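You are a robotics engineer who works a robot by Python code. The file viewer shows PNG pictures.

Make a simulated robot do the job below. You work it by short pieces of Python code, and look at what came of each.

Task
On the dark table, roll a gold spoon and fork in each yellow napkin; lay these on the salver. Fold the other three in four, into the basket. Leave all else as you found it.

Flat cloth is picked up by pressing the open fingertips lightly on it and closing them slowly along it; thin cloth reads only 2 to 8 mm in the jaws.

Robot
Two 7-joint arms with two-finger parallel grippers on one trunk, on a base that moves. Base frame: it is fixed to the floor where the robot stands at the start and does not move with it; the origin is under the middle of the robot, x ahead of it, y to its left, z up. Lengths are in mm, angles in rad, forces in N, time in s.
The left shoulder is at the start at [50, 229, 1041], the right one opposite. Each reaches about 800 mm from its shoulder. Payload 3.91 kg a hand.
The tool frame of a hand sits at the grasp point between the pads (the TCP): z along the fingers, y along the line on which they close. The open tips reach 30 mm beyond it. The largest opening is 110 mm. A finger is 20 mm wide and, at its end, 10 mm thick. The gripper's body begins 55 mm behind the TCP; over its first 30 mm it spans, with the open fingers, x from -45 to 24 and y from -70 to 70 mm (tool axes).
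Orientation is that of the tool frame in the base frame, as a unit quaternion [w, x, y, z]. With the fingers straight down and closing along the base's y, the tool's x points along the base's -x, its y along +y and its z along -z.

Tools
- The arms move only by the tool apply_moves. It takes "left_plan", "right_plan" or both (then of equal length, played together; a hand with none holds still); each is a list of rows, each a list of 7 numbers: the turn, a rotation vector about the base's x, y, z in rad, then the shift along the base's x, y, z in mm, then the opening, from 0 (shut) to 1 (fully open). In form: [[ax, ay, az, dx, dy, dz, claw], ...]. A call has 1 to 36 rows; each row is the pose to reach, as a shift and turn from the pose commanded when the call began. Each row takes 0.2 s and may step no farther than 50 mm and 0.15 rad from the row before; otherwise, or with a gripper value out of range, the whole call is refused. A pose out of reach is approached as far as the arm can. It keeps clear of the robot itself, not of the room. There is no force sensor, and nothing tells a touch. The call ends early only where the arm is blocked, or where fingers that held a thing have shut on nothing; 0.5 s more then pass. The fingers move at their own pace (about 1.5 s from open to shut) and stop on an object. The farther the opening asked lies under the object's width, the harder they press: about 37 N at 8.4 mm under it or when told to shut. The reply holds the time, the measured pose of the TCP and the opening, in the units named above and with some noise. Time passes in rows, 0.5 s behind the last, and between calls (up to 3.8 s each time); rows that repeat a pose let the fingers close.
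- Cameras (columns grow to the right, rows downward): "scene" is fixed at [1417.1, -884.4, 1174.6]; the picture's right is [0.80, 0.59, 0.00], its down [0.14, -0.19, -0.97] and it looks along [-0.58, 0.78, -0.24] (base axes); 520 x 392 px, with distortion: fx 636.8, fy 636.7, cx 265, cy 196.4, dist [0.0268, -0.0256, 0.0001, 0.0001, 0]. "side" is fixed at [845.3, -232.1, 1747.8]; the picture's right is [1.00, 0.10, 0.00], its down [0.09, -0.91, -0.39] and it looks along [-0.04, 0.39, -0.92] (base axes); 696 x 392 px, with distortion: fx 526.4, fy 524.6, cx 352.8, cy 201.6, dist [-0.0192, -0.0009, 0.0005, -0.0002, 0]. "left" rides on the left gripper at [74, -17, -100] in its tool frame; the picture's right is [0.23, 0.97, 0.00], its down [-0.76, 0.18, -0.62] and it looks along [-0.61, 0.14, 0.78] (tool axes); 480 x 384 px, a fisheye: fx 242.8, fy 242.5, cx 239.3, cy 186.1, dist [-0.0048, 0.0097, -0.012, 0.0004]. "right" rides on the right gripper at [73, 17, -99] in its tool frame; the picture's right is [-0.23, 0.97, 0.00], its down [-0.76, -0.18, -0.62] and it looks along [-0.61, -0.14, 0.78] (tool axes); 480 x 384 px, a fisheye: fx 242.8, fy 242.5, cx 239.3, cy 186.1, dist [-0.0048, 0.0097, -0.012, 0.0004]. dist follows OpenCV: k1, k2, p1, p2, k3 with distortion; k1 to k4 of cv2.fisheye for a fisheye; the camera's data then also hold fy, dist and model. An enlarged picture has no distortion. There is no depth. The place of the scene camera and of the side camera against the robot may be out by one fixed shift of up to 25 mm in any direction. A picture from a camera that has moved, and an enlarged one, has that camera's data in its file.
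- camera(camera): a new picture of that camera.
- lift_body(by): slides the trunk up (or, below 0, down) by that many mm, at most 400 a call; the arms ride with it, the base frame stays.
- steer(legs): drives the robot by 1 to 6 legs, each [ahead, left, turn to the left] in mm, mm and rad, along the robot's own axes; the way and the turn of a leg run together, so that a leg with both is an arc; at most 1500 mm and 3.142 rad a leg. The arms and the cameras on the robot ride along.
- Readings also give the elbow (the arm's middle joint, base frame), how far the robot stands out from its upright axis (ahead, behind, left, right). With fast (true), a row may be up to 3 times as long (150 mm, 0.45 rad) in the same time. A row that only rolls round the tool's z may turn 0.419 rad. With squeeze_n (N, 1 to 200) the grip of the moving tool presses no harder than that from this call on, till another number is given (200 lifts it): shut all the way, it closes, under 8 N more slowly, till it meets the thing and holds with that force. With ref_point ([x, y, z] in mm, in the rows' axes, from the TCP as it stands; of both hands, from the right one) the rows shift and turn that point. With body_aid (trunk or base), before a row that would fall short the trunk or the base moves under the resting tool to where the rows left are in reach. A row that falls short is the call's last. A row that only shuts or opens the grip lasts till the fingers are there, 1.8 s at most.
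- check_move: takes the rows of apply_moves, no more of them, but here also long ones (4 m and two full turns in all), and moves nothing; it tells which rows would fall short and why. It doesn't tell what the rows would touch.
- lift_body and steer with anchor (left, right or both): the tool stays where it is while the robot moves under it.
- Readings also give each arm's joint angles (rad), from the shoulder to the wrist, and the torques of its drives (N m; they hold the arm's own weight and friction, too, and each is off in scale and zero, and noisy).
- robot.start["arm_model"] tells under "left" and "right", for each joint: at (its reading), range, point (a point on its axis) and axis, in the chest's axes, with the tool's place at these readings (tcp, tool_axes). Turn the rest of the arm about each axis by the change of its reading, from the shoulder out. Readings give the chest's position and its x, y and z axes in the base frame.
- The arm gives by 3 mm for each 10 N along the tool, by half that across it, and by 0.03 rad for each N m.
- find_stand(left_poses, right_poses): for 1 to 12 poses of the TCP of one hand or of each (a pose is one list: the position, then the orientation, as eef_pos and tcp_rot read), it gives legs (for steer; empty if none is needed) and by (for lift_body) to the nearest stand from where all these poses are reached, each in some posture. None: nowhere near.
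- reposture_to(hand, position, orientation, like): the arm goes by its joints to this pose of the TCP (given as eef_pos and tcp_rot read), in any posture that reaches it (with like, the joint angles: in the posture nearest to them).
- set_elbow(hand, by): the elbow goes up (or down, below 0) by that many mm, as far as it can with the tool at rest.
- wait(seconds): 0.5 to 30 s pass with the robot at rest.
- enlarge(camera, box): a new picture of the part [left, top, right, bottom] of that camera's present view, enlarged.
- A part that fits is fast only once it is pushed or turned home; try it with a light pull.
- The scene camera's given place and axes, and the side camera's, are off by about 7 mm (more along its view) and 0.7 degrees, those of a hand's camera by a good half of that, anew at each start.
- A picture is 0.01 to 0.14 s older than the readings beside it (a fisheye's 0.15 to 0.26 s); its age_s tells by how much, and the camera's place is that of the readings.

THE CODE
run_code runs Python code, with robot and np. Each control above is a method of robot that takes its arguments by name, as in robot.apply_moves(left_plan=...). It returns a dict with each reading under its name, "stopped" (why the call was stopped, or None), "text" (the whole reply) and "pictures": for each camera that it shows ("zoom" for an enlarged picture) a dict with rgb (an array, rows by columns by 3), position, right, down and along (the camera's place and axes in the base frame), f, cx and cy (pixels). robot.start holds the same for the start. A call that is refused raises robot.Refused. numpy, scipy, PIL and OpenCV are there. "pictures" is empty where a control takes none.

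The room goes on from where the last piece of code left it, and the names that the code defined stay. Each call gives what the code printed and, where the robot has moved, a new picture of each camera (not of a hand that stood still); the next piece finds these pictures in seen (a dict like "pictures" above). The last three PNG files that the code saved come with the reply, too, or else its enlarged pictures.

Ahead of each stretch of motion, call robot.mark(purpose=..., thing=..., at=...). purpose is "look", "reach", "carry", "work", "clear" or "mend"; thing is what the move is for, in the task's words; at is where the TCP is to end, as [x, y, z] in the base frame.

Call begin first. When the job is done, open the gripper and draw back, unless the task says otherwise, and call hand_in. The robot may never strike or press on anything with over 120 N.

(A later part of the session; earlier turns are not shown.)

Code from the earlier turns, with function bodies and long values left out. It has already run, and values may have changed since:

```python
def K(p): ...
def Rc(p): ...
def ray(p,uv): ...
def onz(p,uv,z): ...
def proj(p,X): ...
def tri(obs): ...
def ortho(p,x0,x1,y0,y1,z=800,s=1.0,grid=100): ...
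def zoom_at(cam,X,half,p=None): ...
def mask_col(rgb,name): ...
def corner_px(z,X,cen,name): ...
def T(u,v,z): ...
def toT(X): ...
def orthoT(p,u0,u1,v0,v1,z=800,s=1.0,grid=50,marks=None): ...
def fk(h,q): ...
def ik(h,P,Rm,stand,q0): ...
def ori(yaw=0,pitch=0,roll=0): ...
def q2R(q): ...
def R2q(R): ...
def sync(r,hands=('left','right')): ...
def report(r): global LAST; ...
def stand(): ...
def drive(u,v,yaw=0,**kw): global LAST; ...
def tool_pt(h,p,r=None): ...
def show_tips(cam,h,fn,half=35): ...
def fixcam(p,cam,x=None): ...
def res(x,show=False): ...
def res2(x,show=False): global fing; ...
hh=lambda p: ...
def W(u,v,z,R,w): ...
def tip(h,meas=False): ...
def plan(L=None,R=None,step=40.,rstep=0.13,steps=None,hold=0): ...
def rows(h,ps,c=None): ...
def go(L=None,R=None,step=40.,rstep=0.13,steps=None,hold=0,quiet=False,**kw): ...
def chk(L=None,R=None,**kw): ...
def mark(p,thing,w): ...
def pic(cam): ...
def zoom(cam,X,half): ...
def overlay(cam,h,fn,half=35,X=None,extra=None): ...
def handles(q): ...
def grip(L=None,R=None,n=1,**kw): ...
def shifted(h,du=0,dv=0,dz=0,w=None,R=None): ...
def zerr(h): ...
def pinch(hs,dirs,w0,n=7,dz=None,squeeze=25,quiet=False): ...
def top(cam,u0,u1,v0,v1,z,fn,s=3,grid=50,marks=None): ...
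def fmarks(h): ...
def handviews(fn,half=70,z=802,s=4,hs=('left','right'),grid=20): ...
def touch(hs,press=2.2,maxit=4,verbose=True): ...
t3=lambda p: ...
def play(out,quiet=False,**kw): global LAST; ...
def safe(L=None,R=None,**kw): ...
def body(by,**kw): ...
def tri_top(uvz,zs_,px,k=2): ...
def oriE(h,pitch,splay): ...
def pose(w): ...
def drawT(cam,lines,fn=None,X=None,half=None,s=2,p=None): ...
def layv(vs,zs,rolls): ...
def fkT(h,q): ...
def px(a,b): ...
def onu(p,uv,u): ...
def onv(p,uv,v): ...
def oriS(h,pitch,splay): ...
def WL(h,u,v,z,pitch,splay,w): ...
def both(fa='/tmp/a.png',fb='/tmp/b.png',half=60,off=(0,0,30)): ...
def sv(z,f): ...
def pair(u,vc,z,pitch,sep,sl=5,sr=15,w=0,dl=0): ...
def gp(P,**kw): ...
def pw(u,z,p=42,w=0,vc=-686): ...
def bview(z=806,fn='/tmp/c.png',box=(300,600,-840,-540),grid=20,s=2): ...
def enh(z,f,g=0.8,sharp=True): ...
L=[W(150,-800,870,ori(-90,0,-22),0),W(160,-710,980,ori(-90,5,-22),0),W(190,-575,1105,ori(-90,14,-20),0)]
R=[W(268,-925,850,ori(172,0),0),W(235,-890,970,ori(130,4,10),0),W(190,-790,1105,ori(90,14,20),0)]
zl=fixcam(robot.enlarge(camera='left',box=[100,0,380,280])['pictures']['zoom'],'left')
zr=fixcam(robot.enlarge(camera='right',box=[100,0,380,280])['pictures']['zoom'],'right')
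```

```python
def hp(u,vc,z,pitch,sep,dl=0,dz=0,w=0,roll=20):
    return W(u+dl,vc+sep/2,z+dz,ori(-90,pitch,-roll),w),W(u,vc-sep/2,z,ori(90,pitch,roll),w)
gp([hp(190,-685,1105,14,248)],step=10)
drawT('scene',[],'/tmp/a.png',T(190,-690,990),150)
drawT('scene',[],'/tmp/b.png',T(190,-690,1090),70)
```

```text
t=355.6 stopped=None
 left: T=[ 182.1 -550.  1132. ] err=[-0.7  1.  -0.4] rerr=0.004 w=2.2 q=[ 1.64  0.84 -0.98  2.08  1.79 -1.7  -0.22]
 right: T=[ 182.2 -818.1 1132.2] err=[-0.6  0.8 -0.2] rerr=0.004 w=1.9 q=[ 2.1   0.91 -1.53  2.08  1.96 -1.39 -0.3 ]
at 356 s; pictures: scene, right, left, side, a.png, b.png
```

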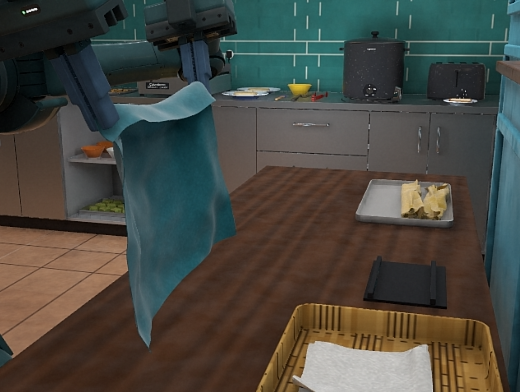

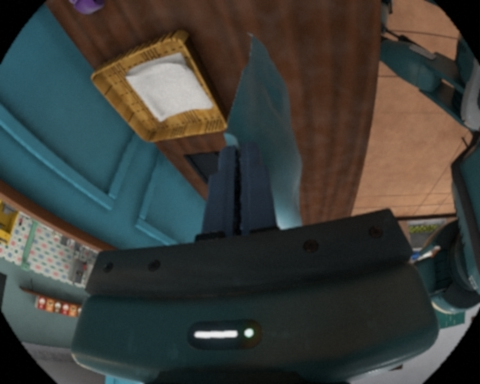

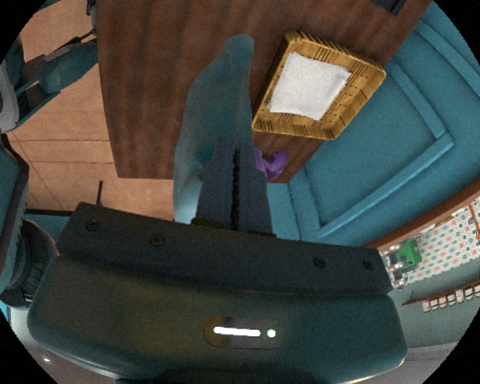

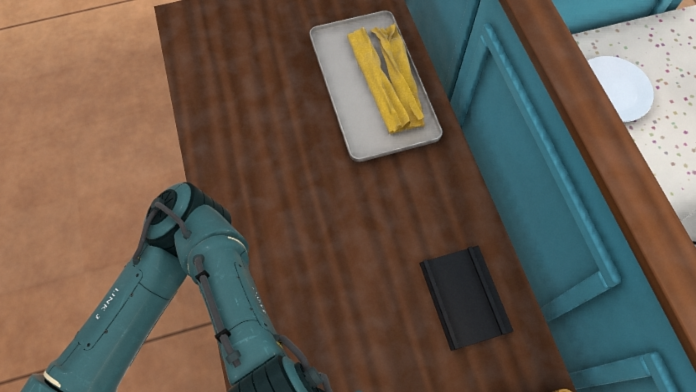

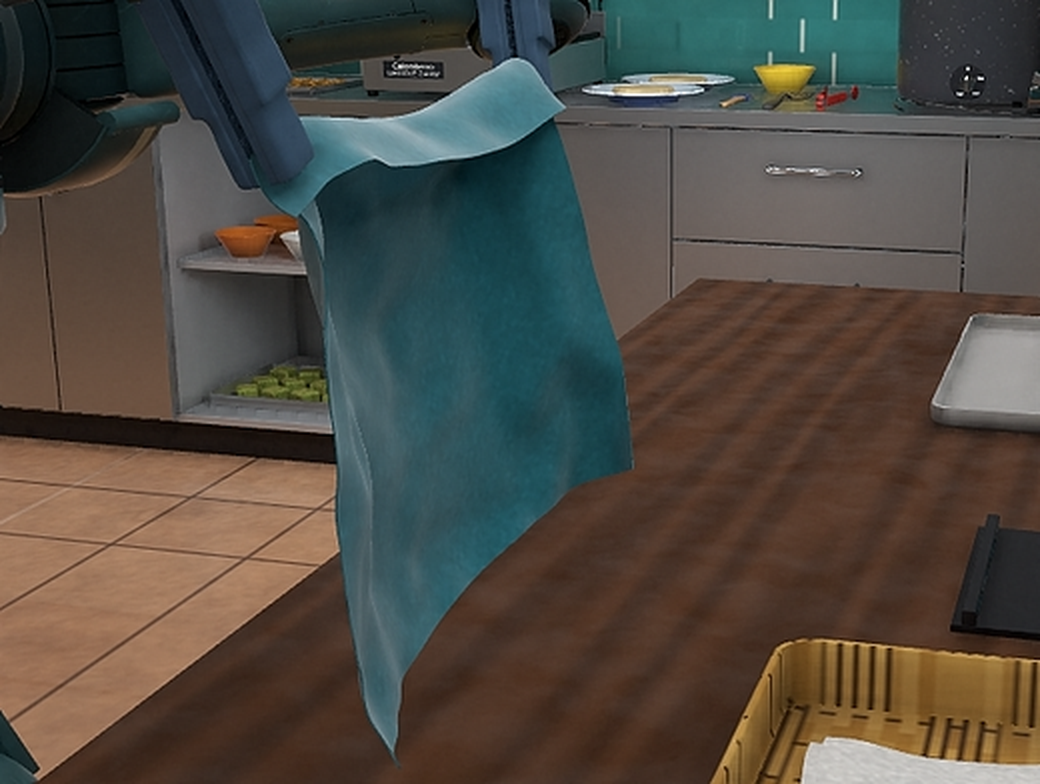

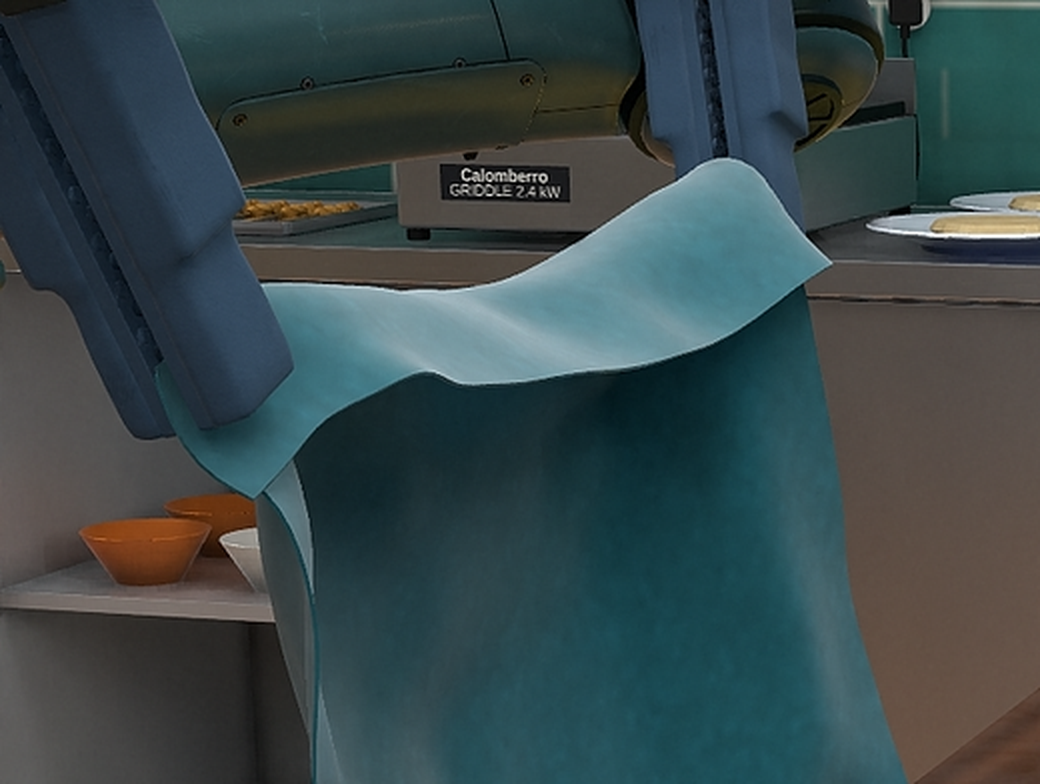

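```python
zs=zoom('scene',T(190,-690,990),150)
zl=fixcam(robot.enlarge(camera='left',box=[180,10,300,130])['pictures']['zoom'],'left'); sv(zl,'a')
zr=fixcam(robot.enlarge(camera='right',box=[190,10,310,130])['pictures']['zoom'],'right'); sv(zr,'b')
pl=pic('left'); pr=pic('right')
X,e=tri([(zs,px(397,764)),(pr,(249.5,34))]); print('RB',toT(X).round(1),e)
X,e=tri([(zs,px(633,468)),(pl,(250,39))]); print('LB',toT(X).round(1),e)
print([onv(zs,px(633,468),v).round() for v in(-540,-560,-580)])
```

```text
RB [ 215.5 -788.9  864.5] [1.89 1.89]
LB [ 239.  -559.2  917.9] [4.63 4.63]
[array([ 238., -540.,  913.]), array([ 244., -560.,  919.]), array([ 250., -580.,  926.])]
at 356 s; pictures: a.png, b.png
```

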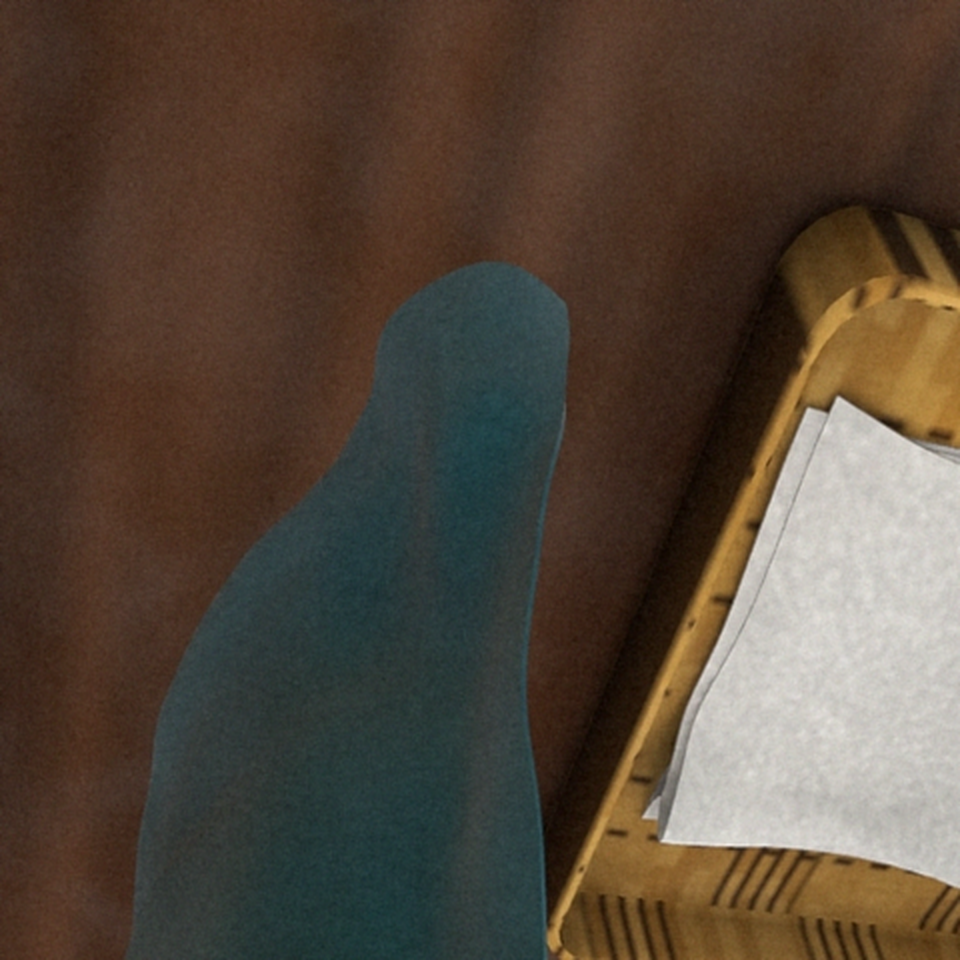

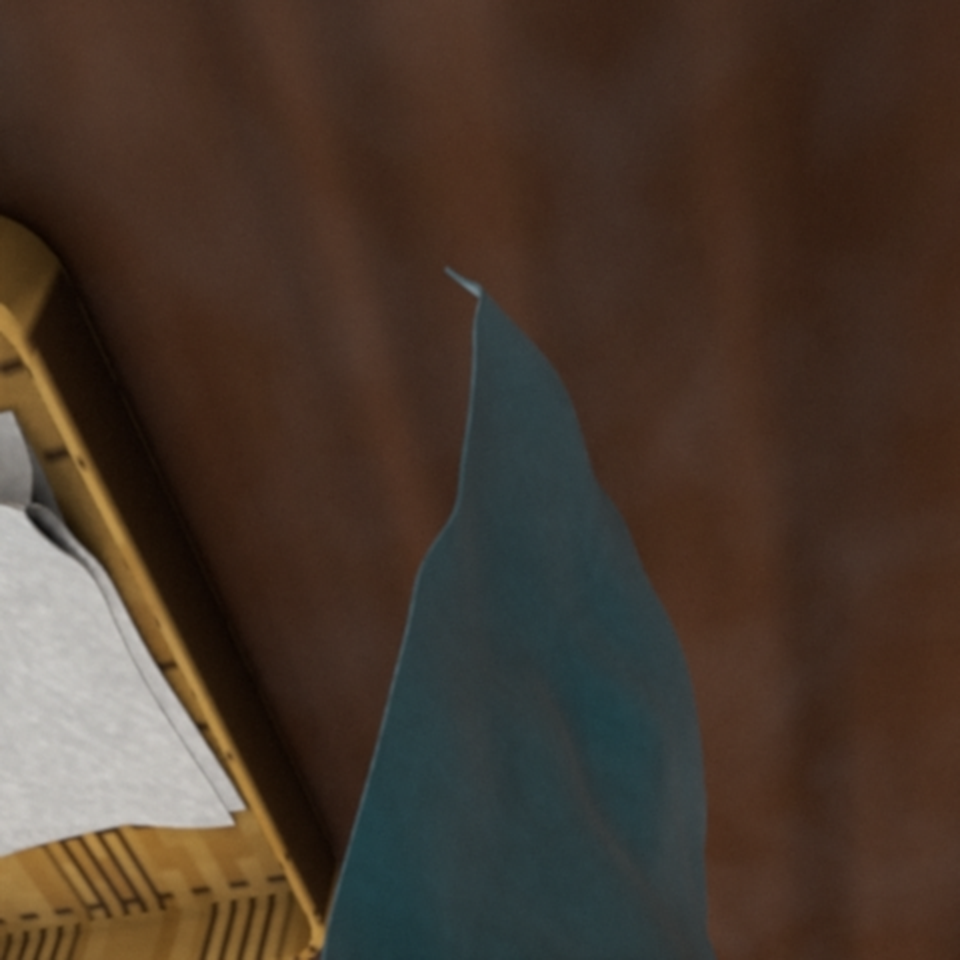

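```python
mark('work','teal napkin',hp(215,-735,815,20,266,dl=-48)[1])
drive(-475,-700)
print(tip('left'),tip('right'))
P=[hp(-62,-720,1040,20,256,dz=-25),hp(-48,-735,965,24,264,dz=-46),hp(40,-735,935,24,265,dl=-28,dz=-38),hp(130,-735,878,24,266,dl=-43,dz=-20),hp(188,-735,832,24,266,dl=-48,dz=-5),hp(205,-735,818,24,266,dl=-48)]
gp(P,steps=[34,34,26,24,20,16])
drawT('scene',[],'/tmp/a.png',T(110,-690,830),150)
bview(802,box=(-80,300,-920,-540),s=1.8)
```

```text
t=358.5 stopped=None
 left: T=[ -90.4 -561.5 1132.2] err=[0. 0. 0.] rerr=0.000 w=2.2 q=[ 1.64  0.84 -0.99  2.08  1.79 -1.7  -0.22]
 right: T=[ -91.2 -829.3 1132.4] err=[0. 0. 0.] rerr=0.000 w=1.9 q=[ 2.1   0.91 -1.54  2.08  1.96 -1.39 -0.3 ]
stand (array([-474.59, -696.15]), np.float64(-0.2494600346362271))
[ -83.12 -571.58 1104.87] [ -83.92 -819.31 1105.05]
t=363.6 stopped=None
 left: T=[ 145.4 -592.6  843.4] err=[ 0.6  0.  -0.4] rerr=0.002 w=2.2 q=[ 1.18  0.49 -1.31  1.28  1.16 -1.   -0.72]
 right: T=[ 193.8 -878.3  843.9] err=[ 1.  -1.   0.1] rerr=0.005 w=2.1 q=[ 1.41  0.49 -1.69  0.97  1.69 -0.81 -1.07]
at 364 s; pictures: scene, right, left, side, a.png, c.png
```

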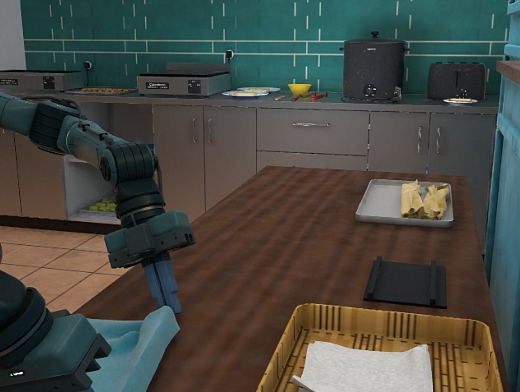

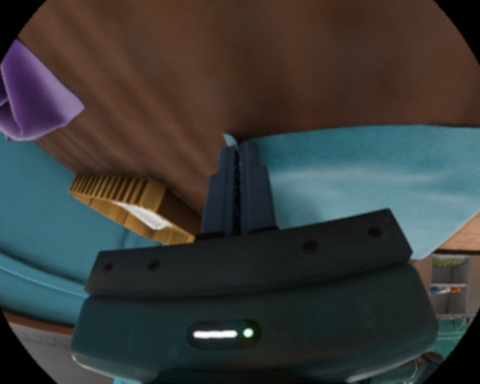

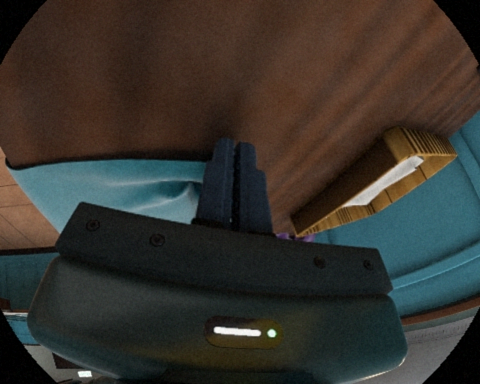

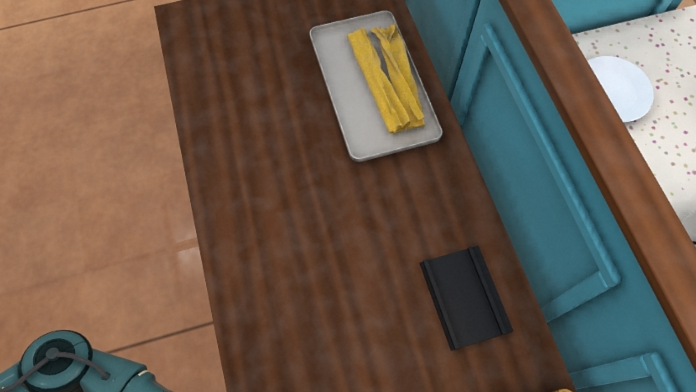

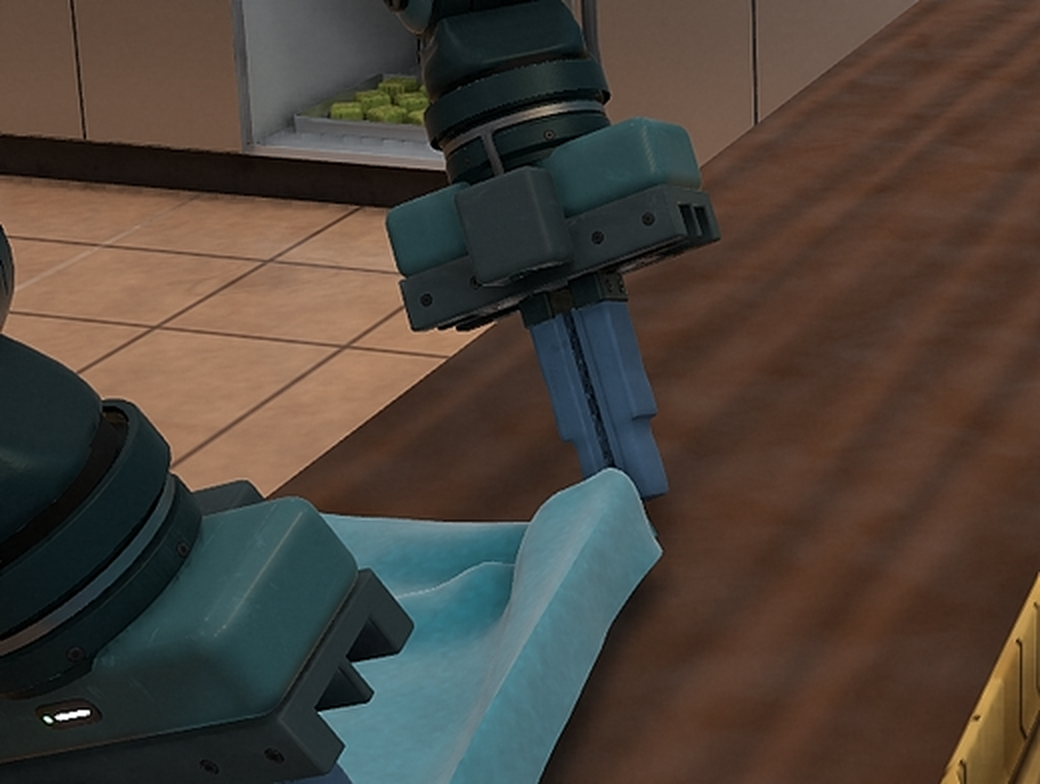

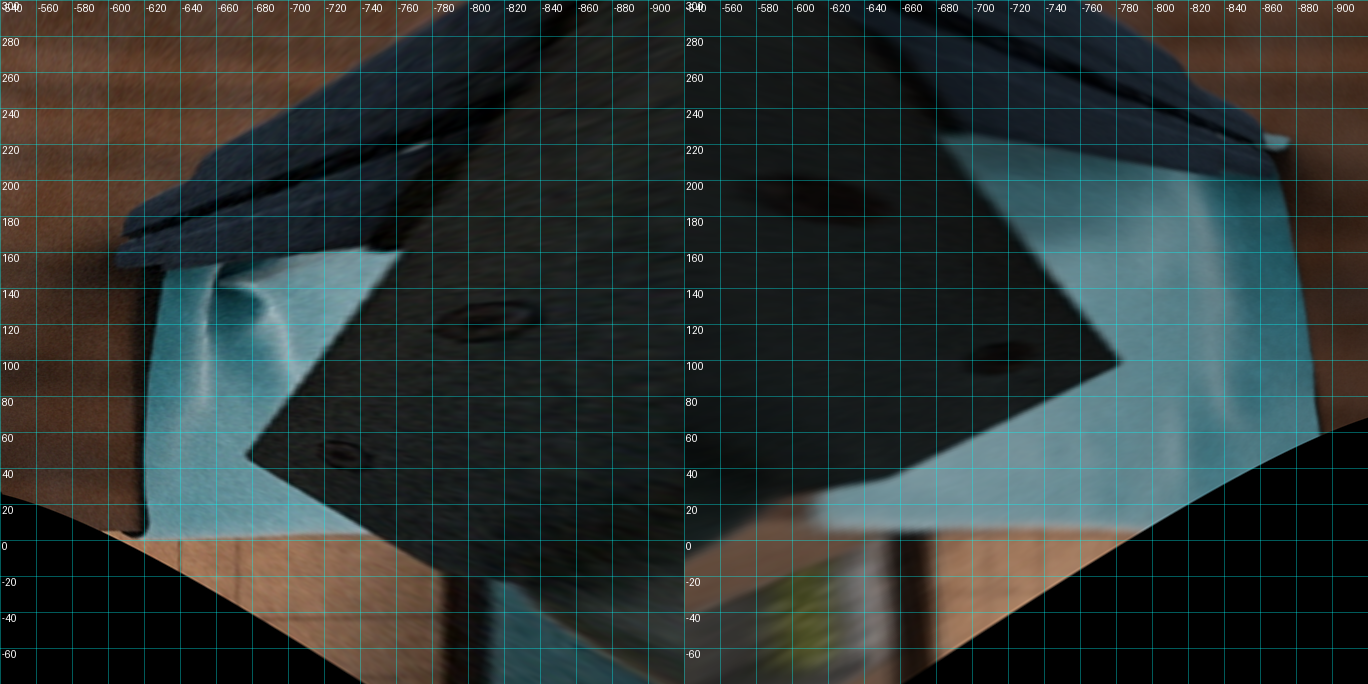

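```python
gp([hp(220,-735,816,24,266,dl=-47)],step=10)
zl=fixcam(robot.enlarge(camera='left',box=[0,130,120,250])['pictures']['zoom'],'left'); sv(zl,'a')
zr=fixcam(robot.enlarge(camera='right',box=[350,130,480,280])['pictures']['zoom'],'right'); sv(zr,'b')
drawT('scene',[],'/tmp/c.png',T(10,-630,800),50)
```

```text
t=364.8 stopped=None
 left: T=[ 161.8 -593.   842. ] err=[ 1.  -0.3  0.2] rerr=0.002 w=2.2 q=[ 1.19  0.44 -1.3   1.18  1.19 -0.99 -0.79]
 right: T=[ 208.4 -878.1  841.4] err=[ 0.6 -0.7 -0.4] rerr=0.005 w=2.1 q=[ 1.39  0.43 -1.66  0.84  1.72 -0.83 -1.15]
at 365 s; pictures: scene, right, left, side, a.png, b.png, c.png
```

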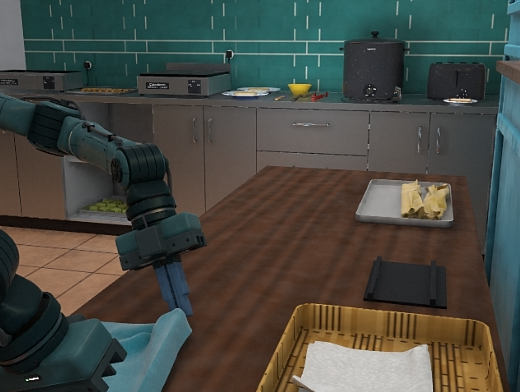

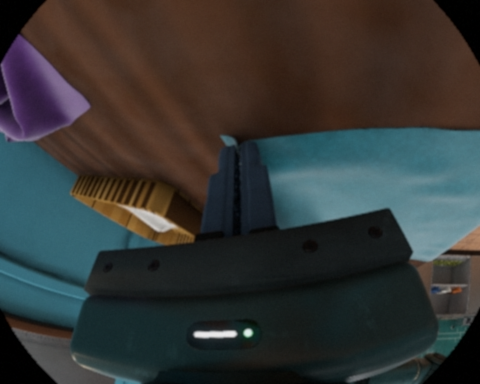

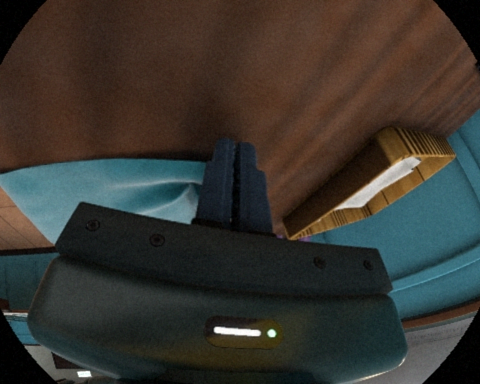

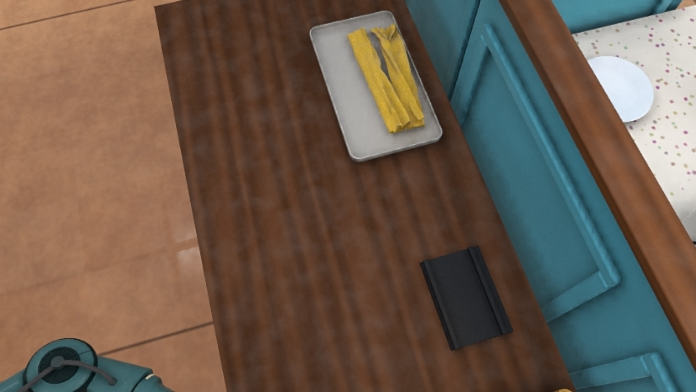

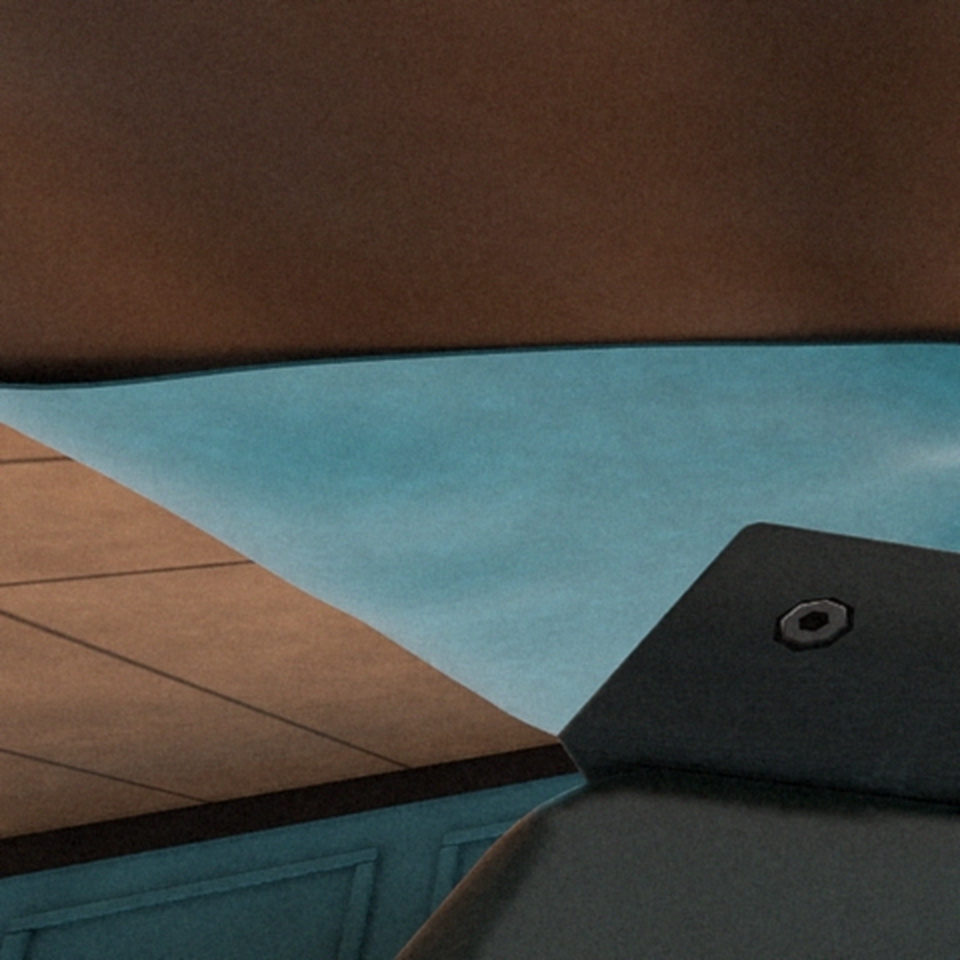

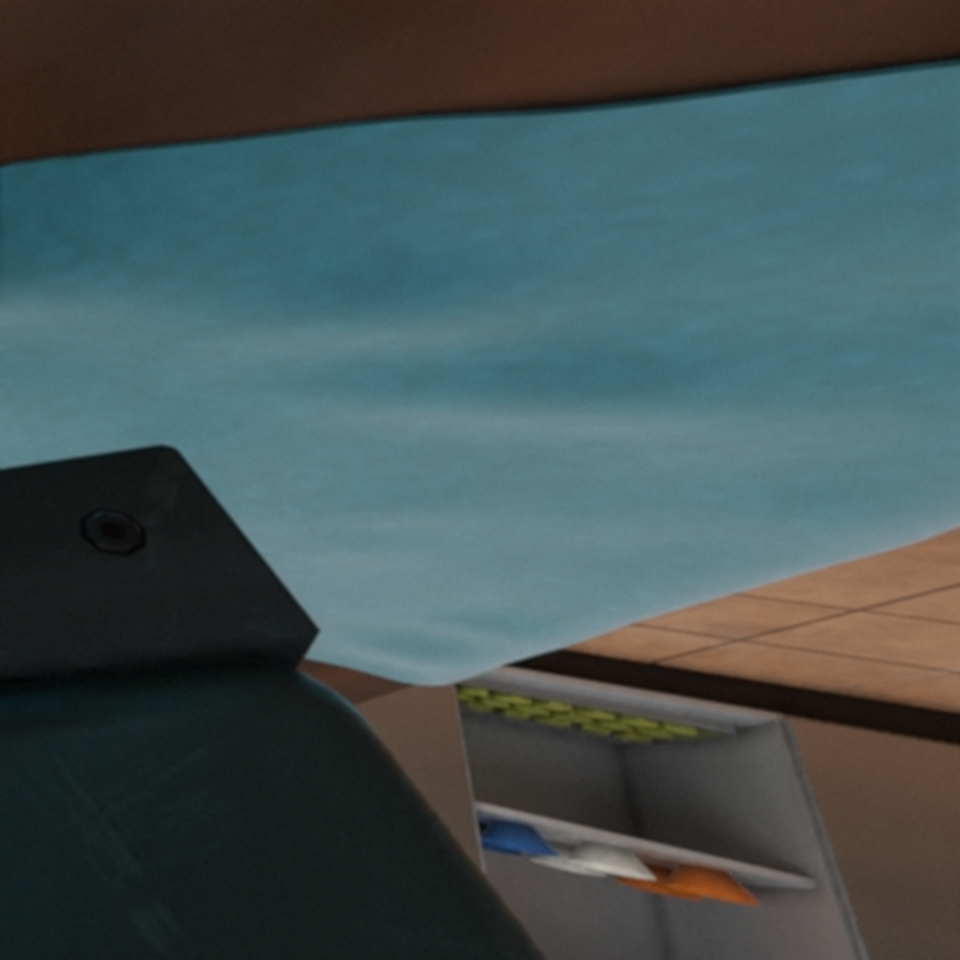

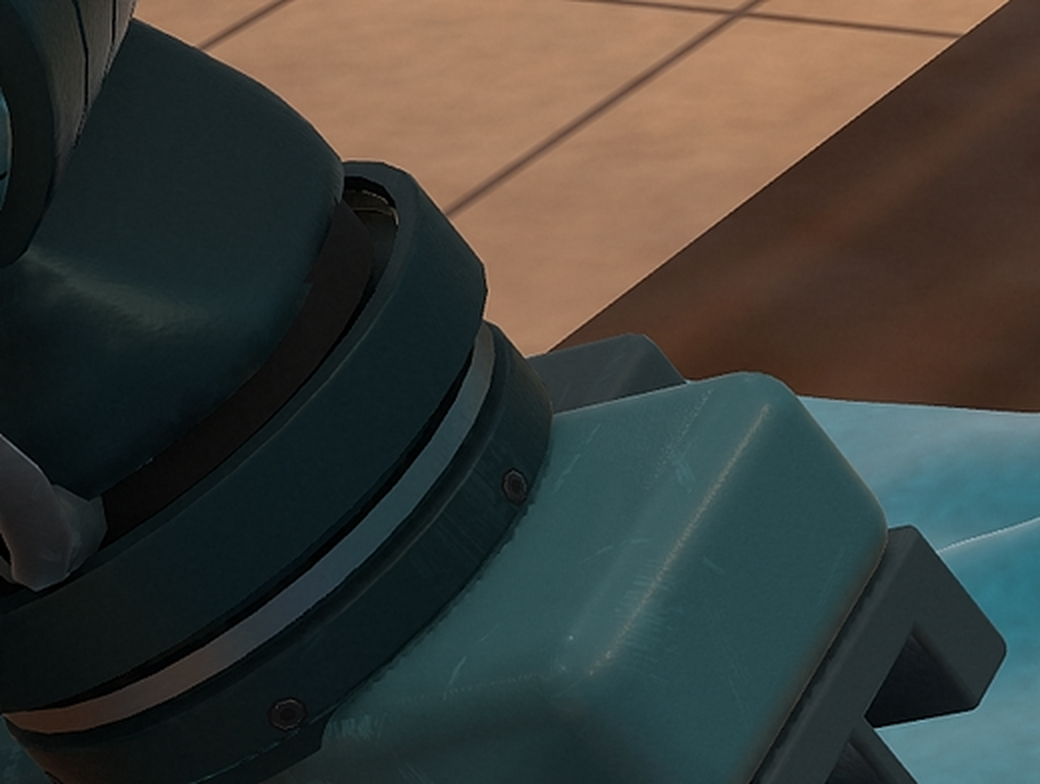

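```python
mark('reach','teal napkin',WL('right',-40,-892,778,68,8,50))
R=[shifted('right',w=14,dz=2),shifted('right',du=-10,dv=-10,dz=32,w=22),W(80,-890,880,oriS('right',42,12),36),W(-20,-894,850,oriS('right',60,8),46),WL('right',-42,-894,780,68,6,50)]
safe(R=R,steps=[10,22,42,40,30])
zr=zoom('right',T(0,-800,800),100); sv(zr,'a'); drawT('scene',[],'/tmp/c.png',T(60,-660,800),110)
```

```text
t=367.5 stopped=None
 left: T=[ 161.6 -592.6  841.7] err=[ 0.8  0.  -0.1] rerr=0.002 w=2.2 q=[ 1.19  0.44 -1.3   1.18  1.19 -1.   -0.78]
 right: T=[ -59.4 -897.6  814.4] err=[ 0.9 -0.5  0. ] rerr=0.005 w=50.2 q=[ 1.02  1.01 -1.96  2.22 -0.55 -1.21  0.38]
at 368 s; pictures: scene, right, side, a.png, c.png
```

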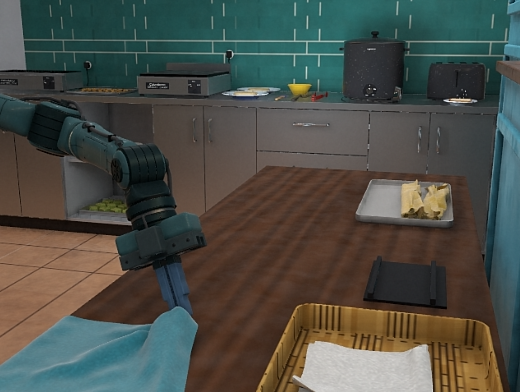

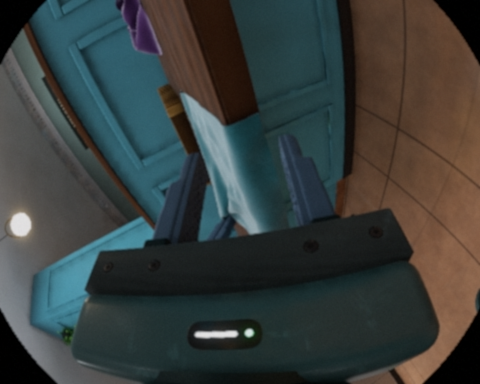

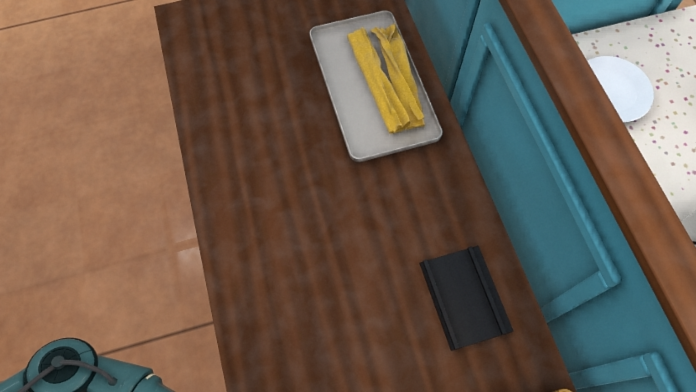

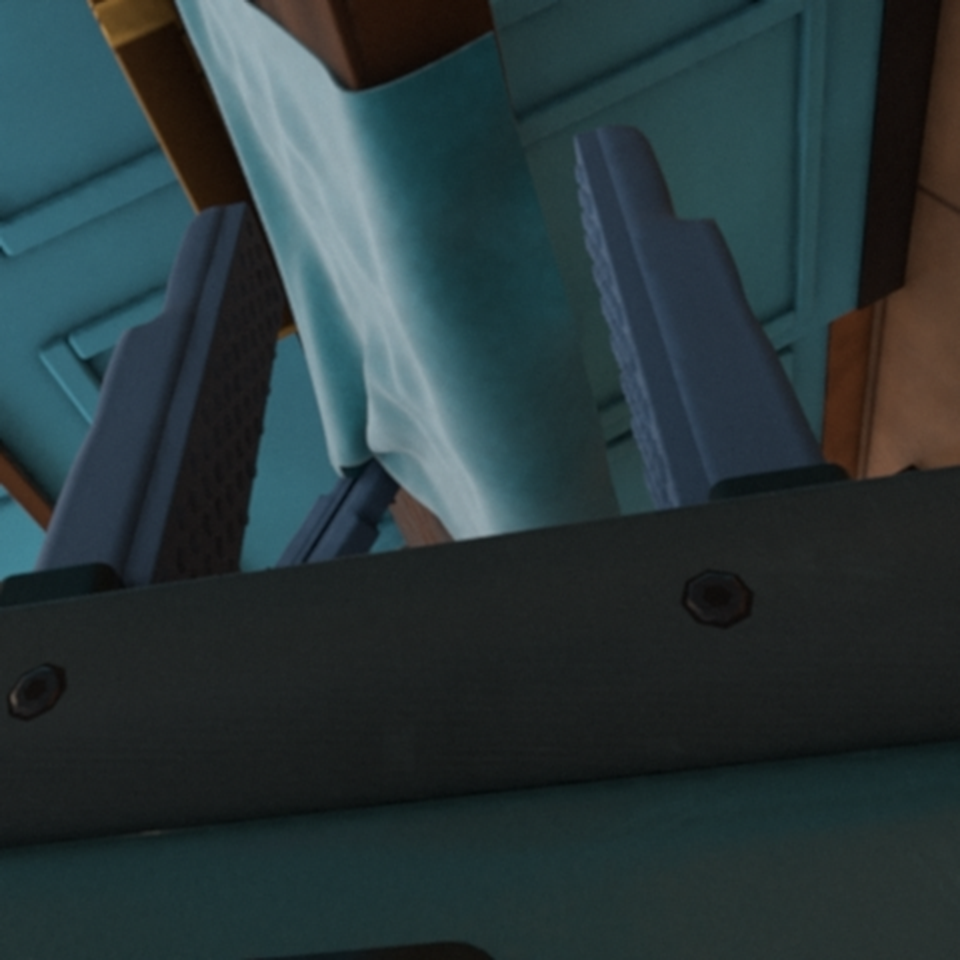

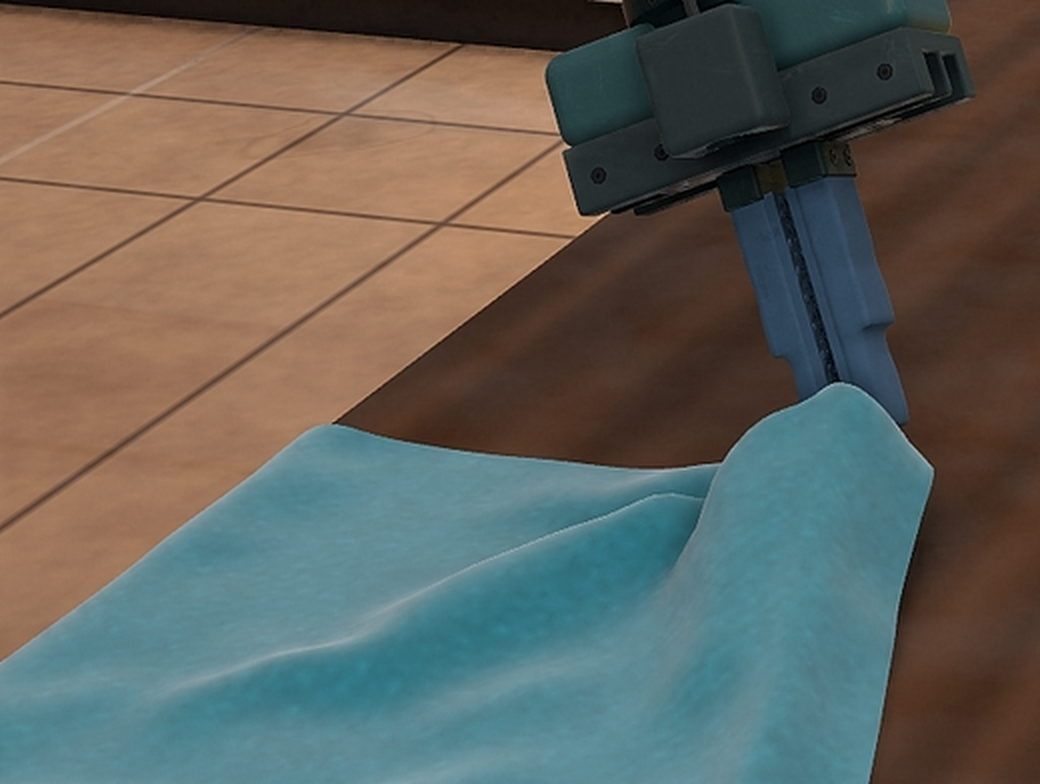

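```python
z=fixcam(robot.enlarge(camera='right',box=[190,90,340,240])['pictures']['zoom'],'right'); enh(z,'a',0.7)
print('edge',onu(zr,px(355,92),3).round(1))
print('A ray',[onu(zr,px(492,32),u).round(1) for u in(-4,-8,-12,-16)])
for uv in((545,200),(585,380),(620,512)): print(uv,[onu(zr,px(*uv),u).round() for u in(-6,-12,-18)])
print(toT(np.array(onz(pic('scene'),(69,315.5),802)).reshape(-1)[:3]).round(1))
```

```text
edge [   3.  -901.7  798.8]
A ray [array([  -4. , -905.6,  773.3]), array([  -8. , -907.9,  774.9]), array([ -12. , -910.1,  776.5]), array([ -16. , -912.4,  778.1])]
(545, 200) [array([  -6., -867.,  770.]), array([ -12., -872.,  772.]), array([ -18., -877.,  775.])]
(585, 380) [array([  -6., -809.,  767.]), array([ -12., -817.,  770.]), array([ -18., -824.,  772.])]
(620, 512) [array([  -6., -749.,  763.]), array([ -12., -759.,  766.]), array([ -18., -769.,  769.])]
[   6.1 -614.9  802. ]
at 368 s; pictures: a.png
```

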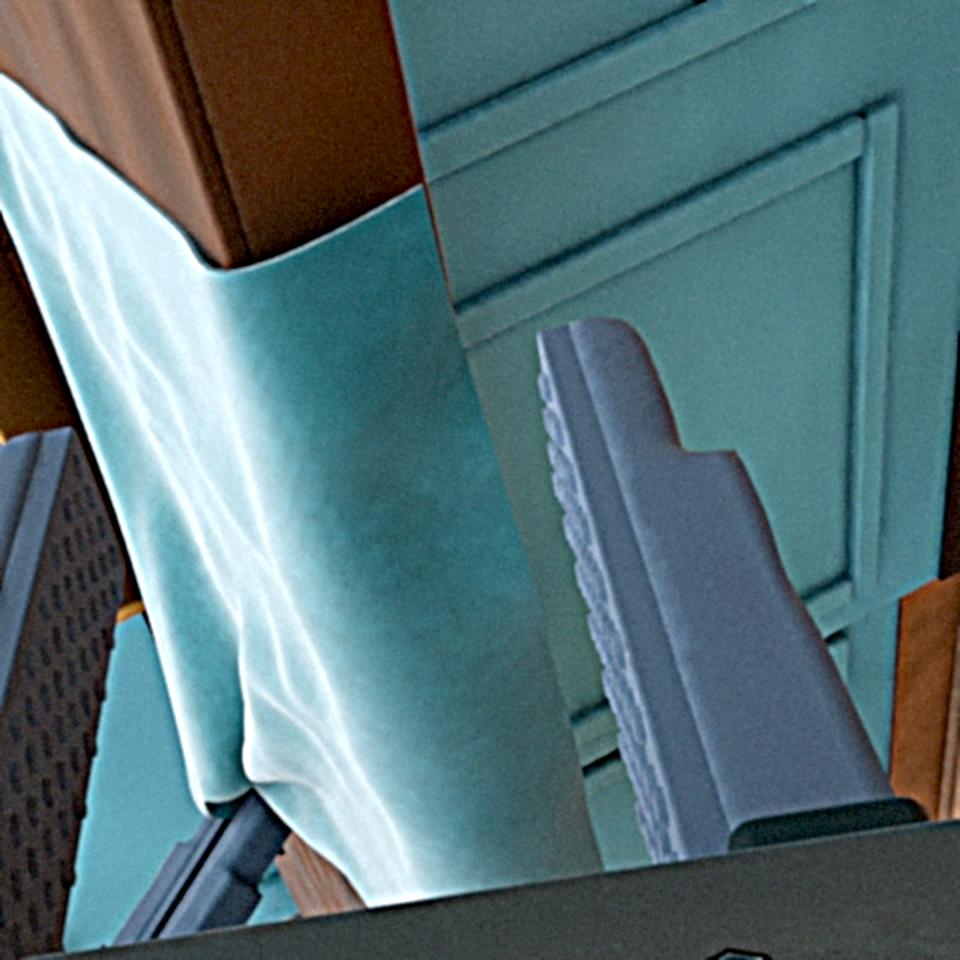

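```python
L=[shifted('left',du=26,dv=3)]
mark('work','teal napkin',L[-1])
safe(L=L,step=12)
z=fixcam(robot.enlarge(camera='right',box=[190,90,340,240])['pictures']['zoom'],'right'); enh(z,'a',0.7)
drawT('scene',[],'/tmp/c.png',T(60,-660,800),110)
```

```text
t=368.5 stopped=None
 left: T=[ 186.9 -590.1  841.5] err=[ 0.1 -0.5 -0.3] rerr=0.002 w=2.2 q=[ 1.21  0.37 -1.28  1.01  1.24 -0.99 -0.9 ]
 right: T=[ -59.  -898.1  814.5] err=[ 1.3 -1.   0.1] rerr=0.003 w=50.2 q=[ 1.02  1.02 -1.96  2.22 -0.55 -1.21  0.38]
at 369 s; pictures: scene, left, side, a.png, c.png
```

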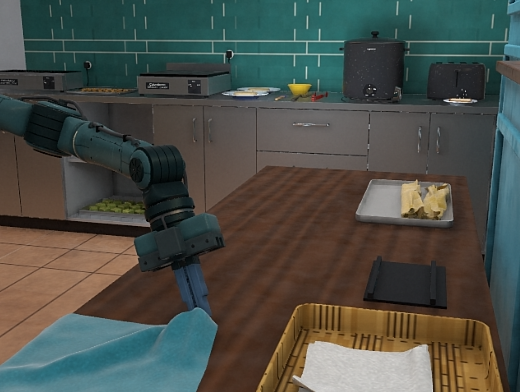

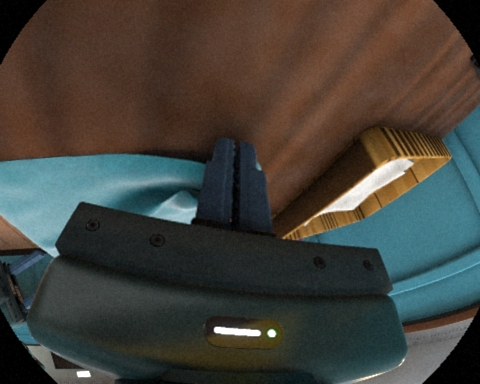

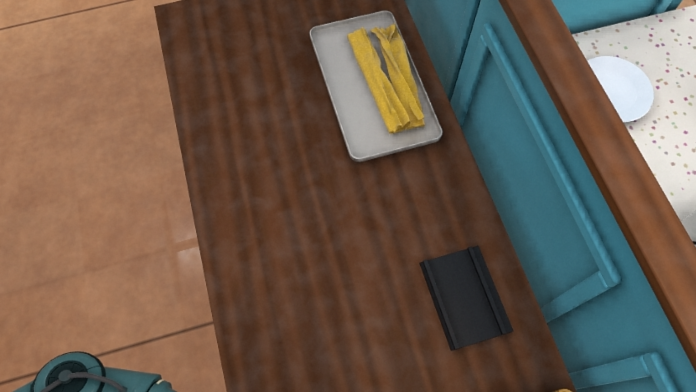

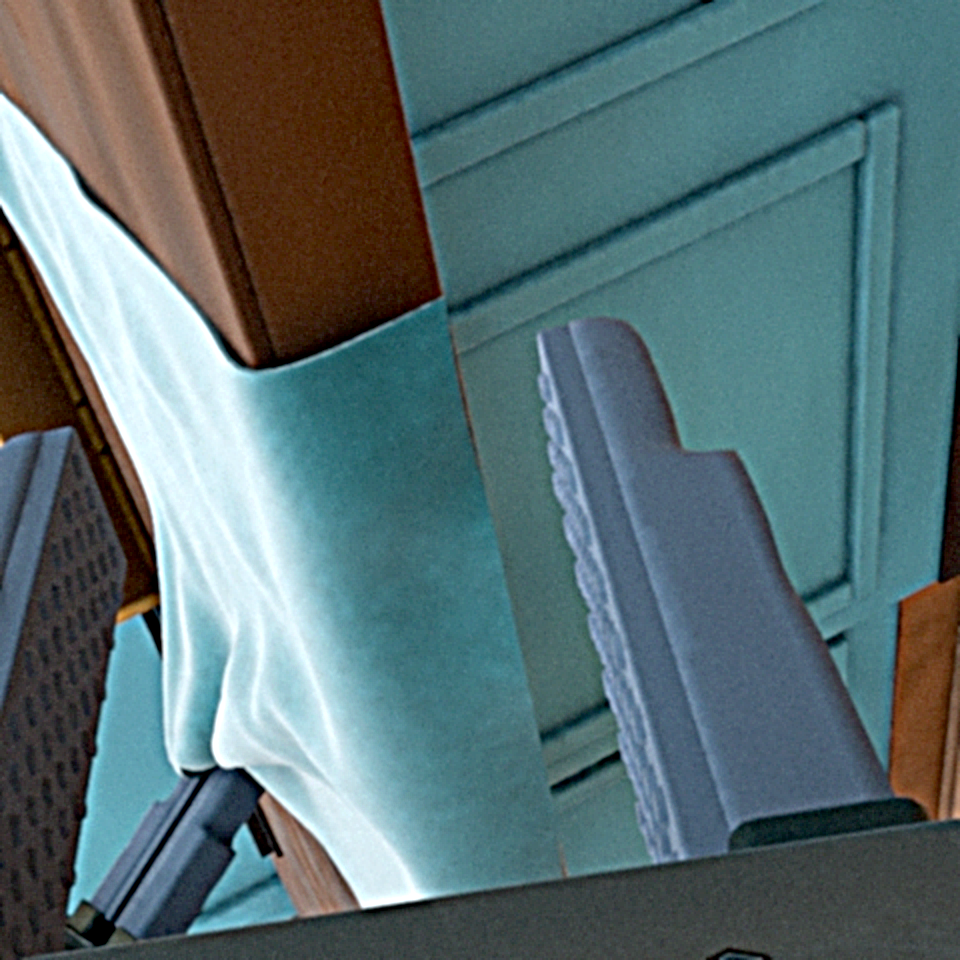

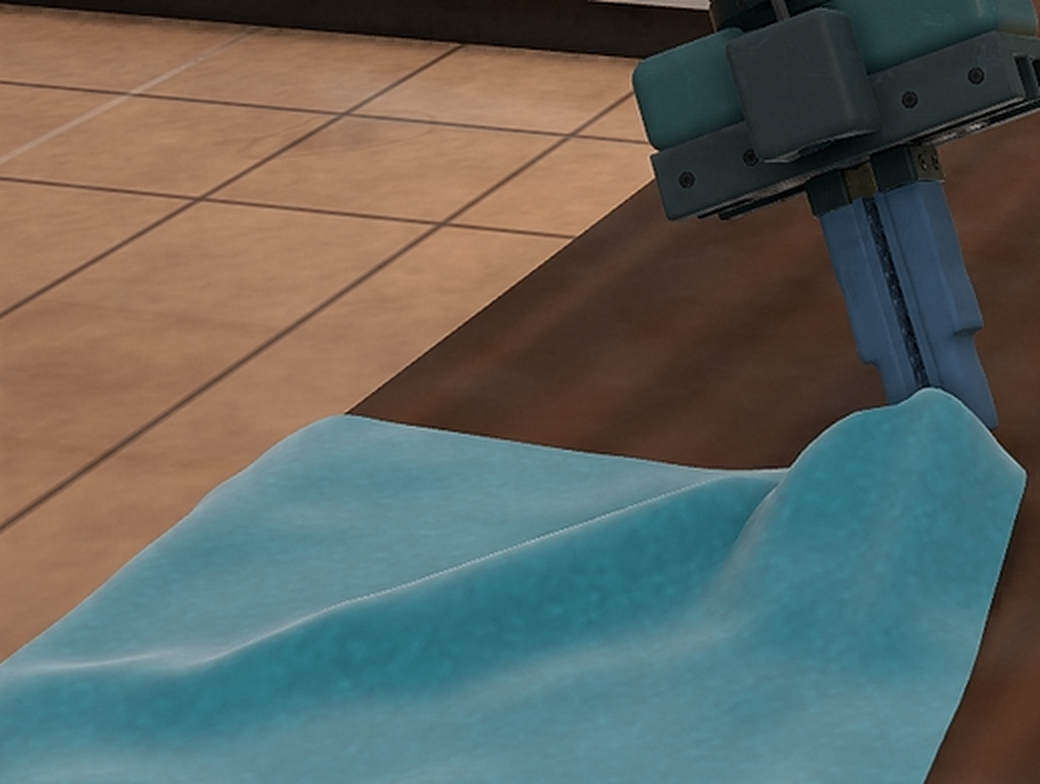

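```python
z0=z
print('A ray',[onu(z0,px(443,296),u).round(1) for u in(-2,-5,-8,-12)], 'edge',onu(z0,px(255,371),3).round(1))
R=[WL('right',-24,-884,764,70,5,60),WL('right',2,-877,760,70,5,64)]
mark('reach','teal napkin',R[-1])
safe(R=R,steps=[22,14])
z1=fixcam(robot.enlarge(camera='right',box=[190,80,340,230])['pictures']['zoom'],'right'); enh(z1,'a',0.7)
```

```text
A ray [array([  -2. , -888.6,  772.6]), array([  -5. , -890.6,  773.8]), array([  -8. , -892.6,  775.1]), array([ -12. , -895.4,  776.7])] edge [   3.  -886.7  799.4]
t=370.3 stopped=None
 left: T=[ 187.8 -589.4  841.5] err=[ 1.   0.2 -0.3] rerr=0.002 w=2.2 q=[ 1.21  0.36 -1.28  1.    1.24 -0.98 -0.91]
 right: T=[ -14.4 -880.7  800.1] err=[ 0.7 -1.1 -0.2] rerr=0.006 w=64.3 q=[ 1.03  0.88 -1.92  2.04 -0.51 -1.19  0.4 ]
at 370 s; pictures: scene, right, side, a.png
```

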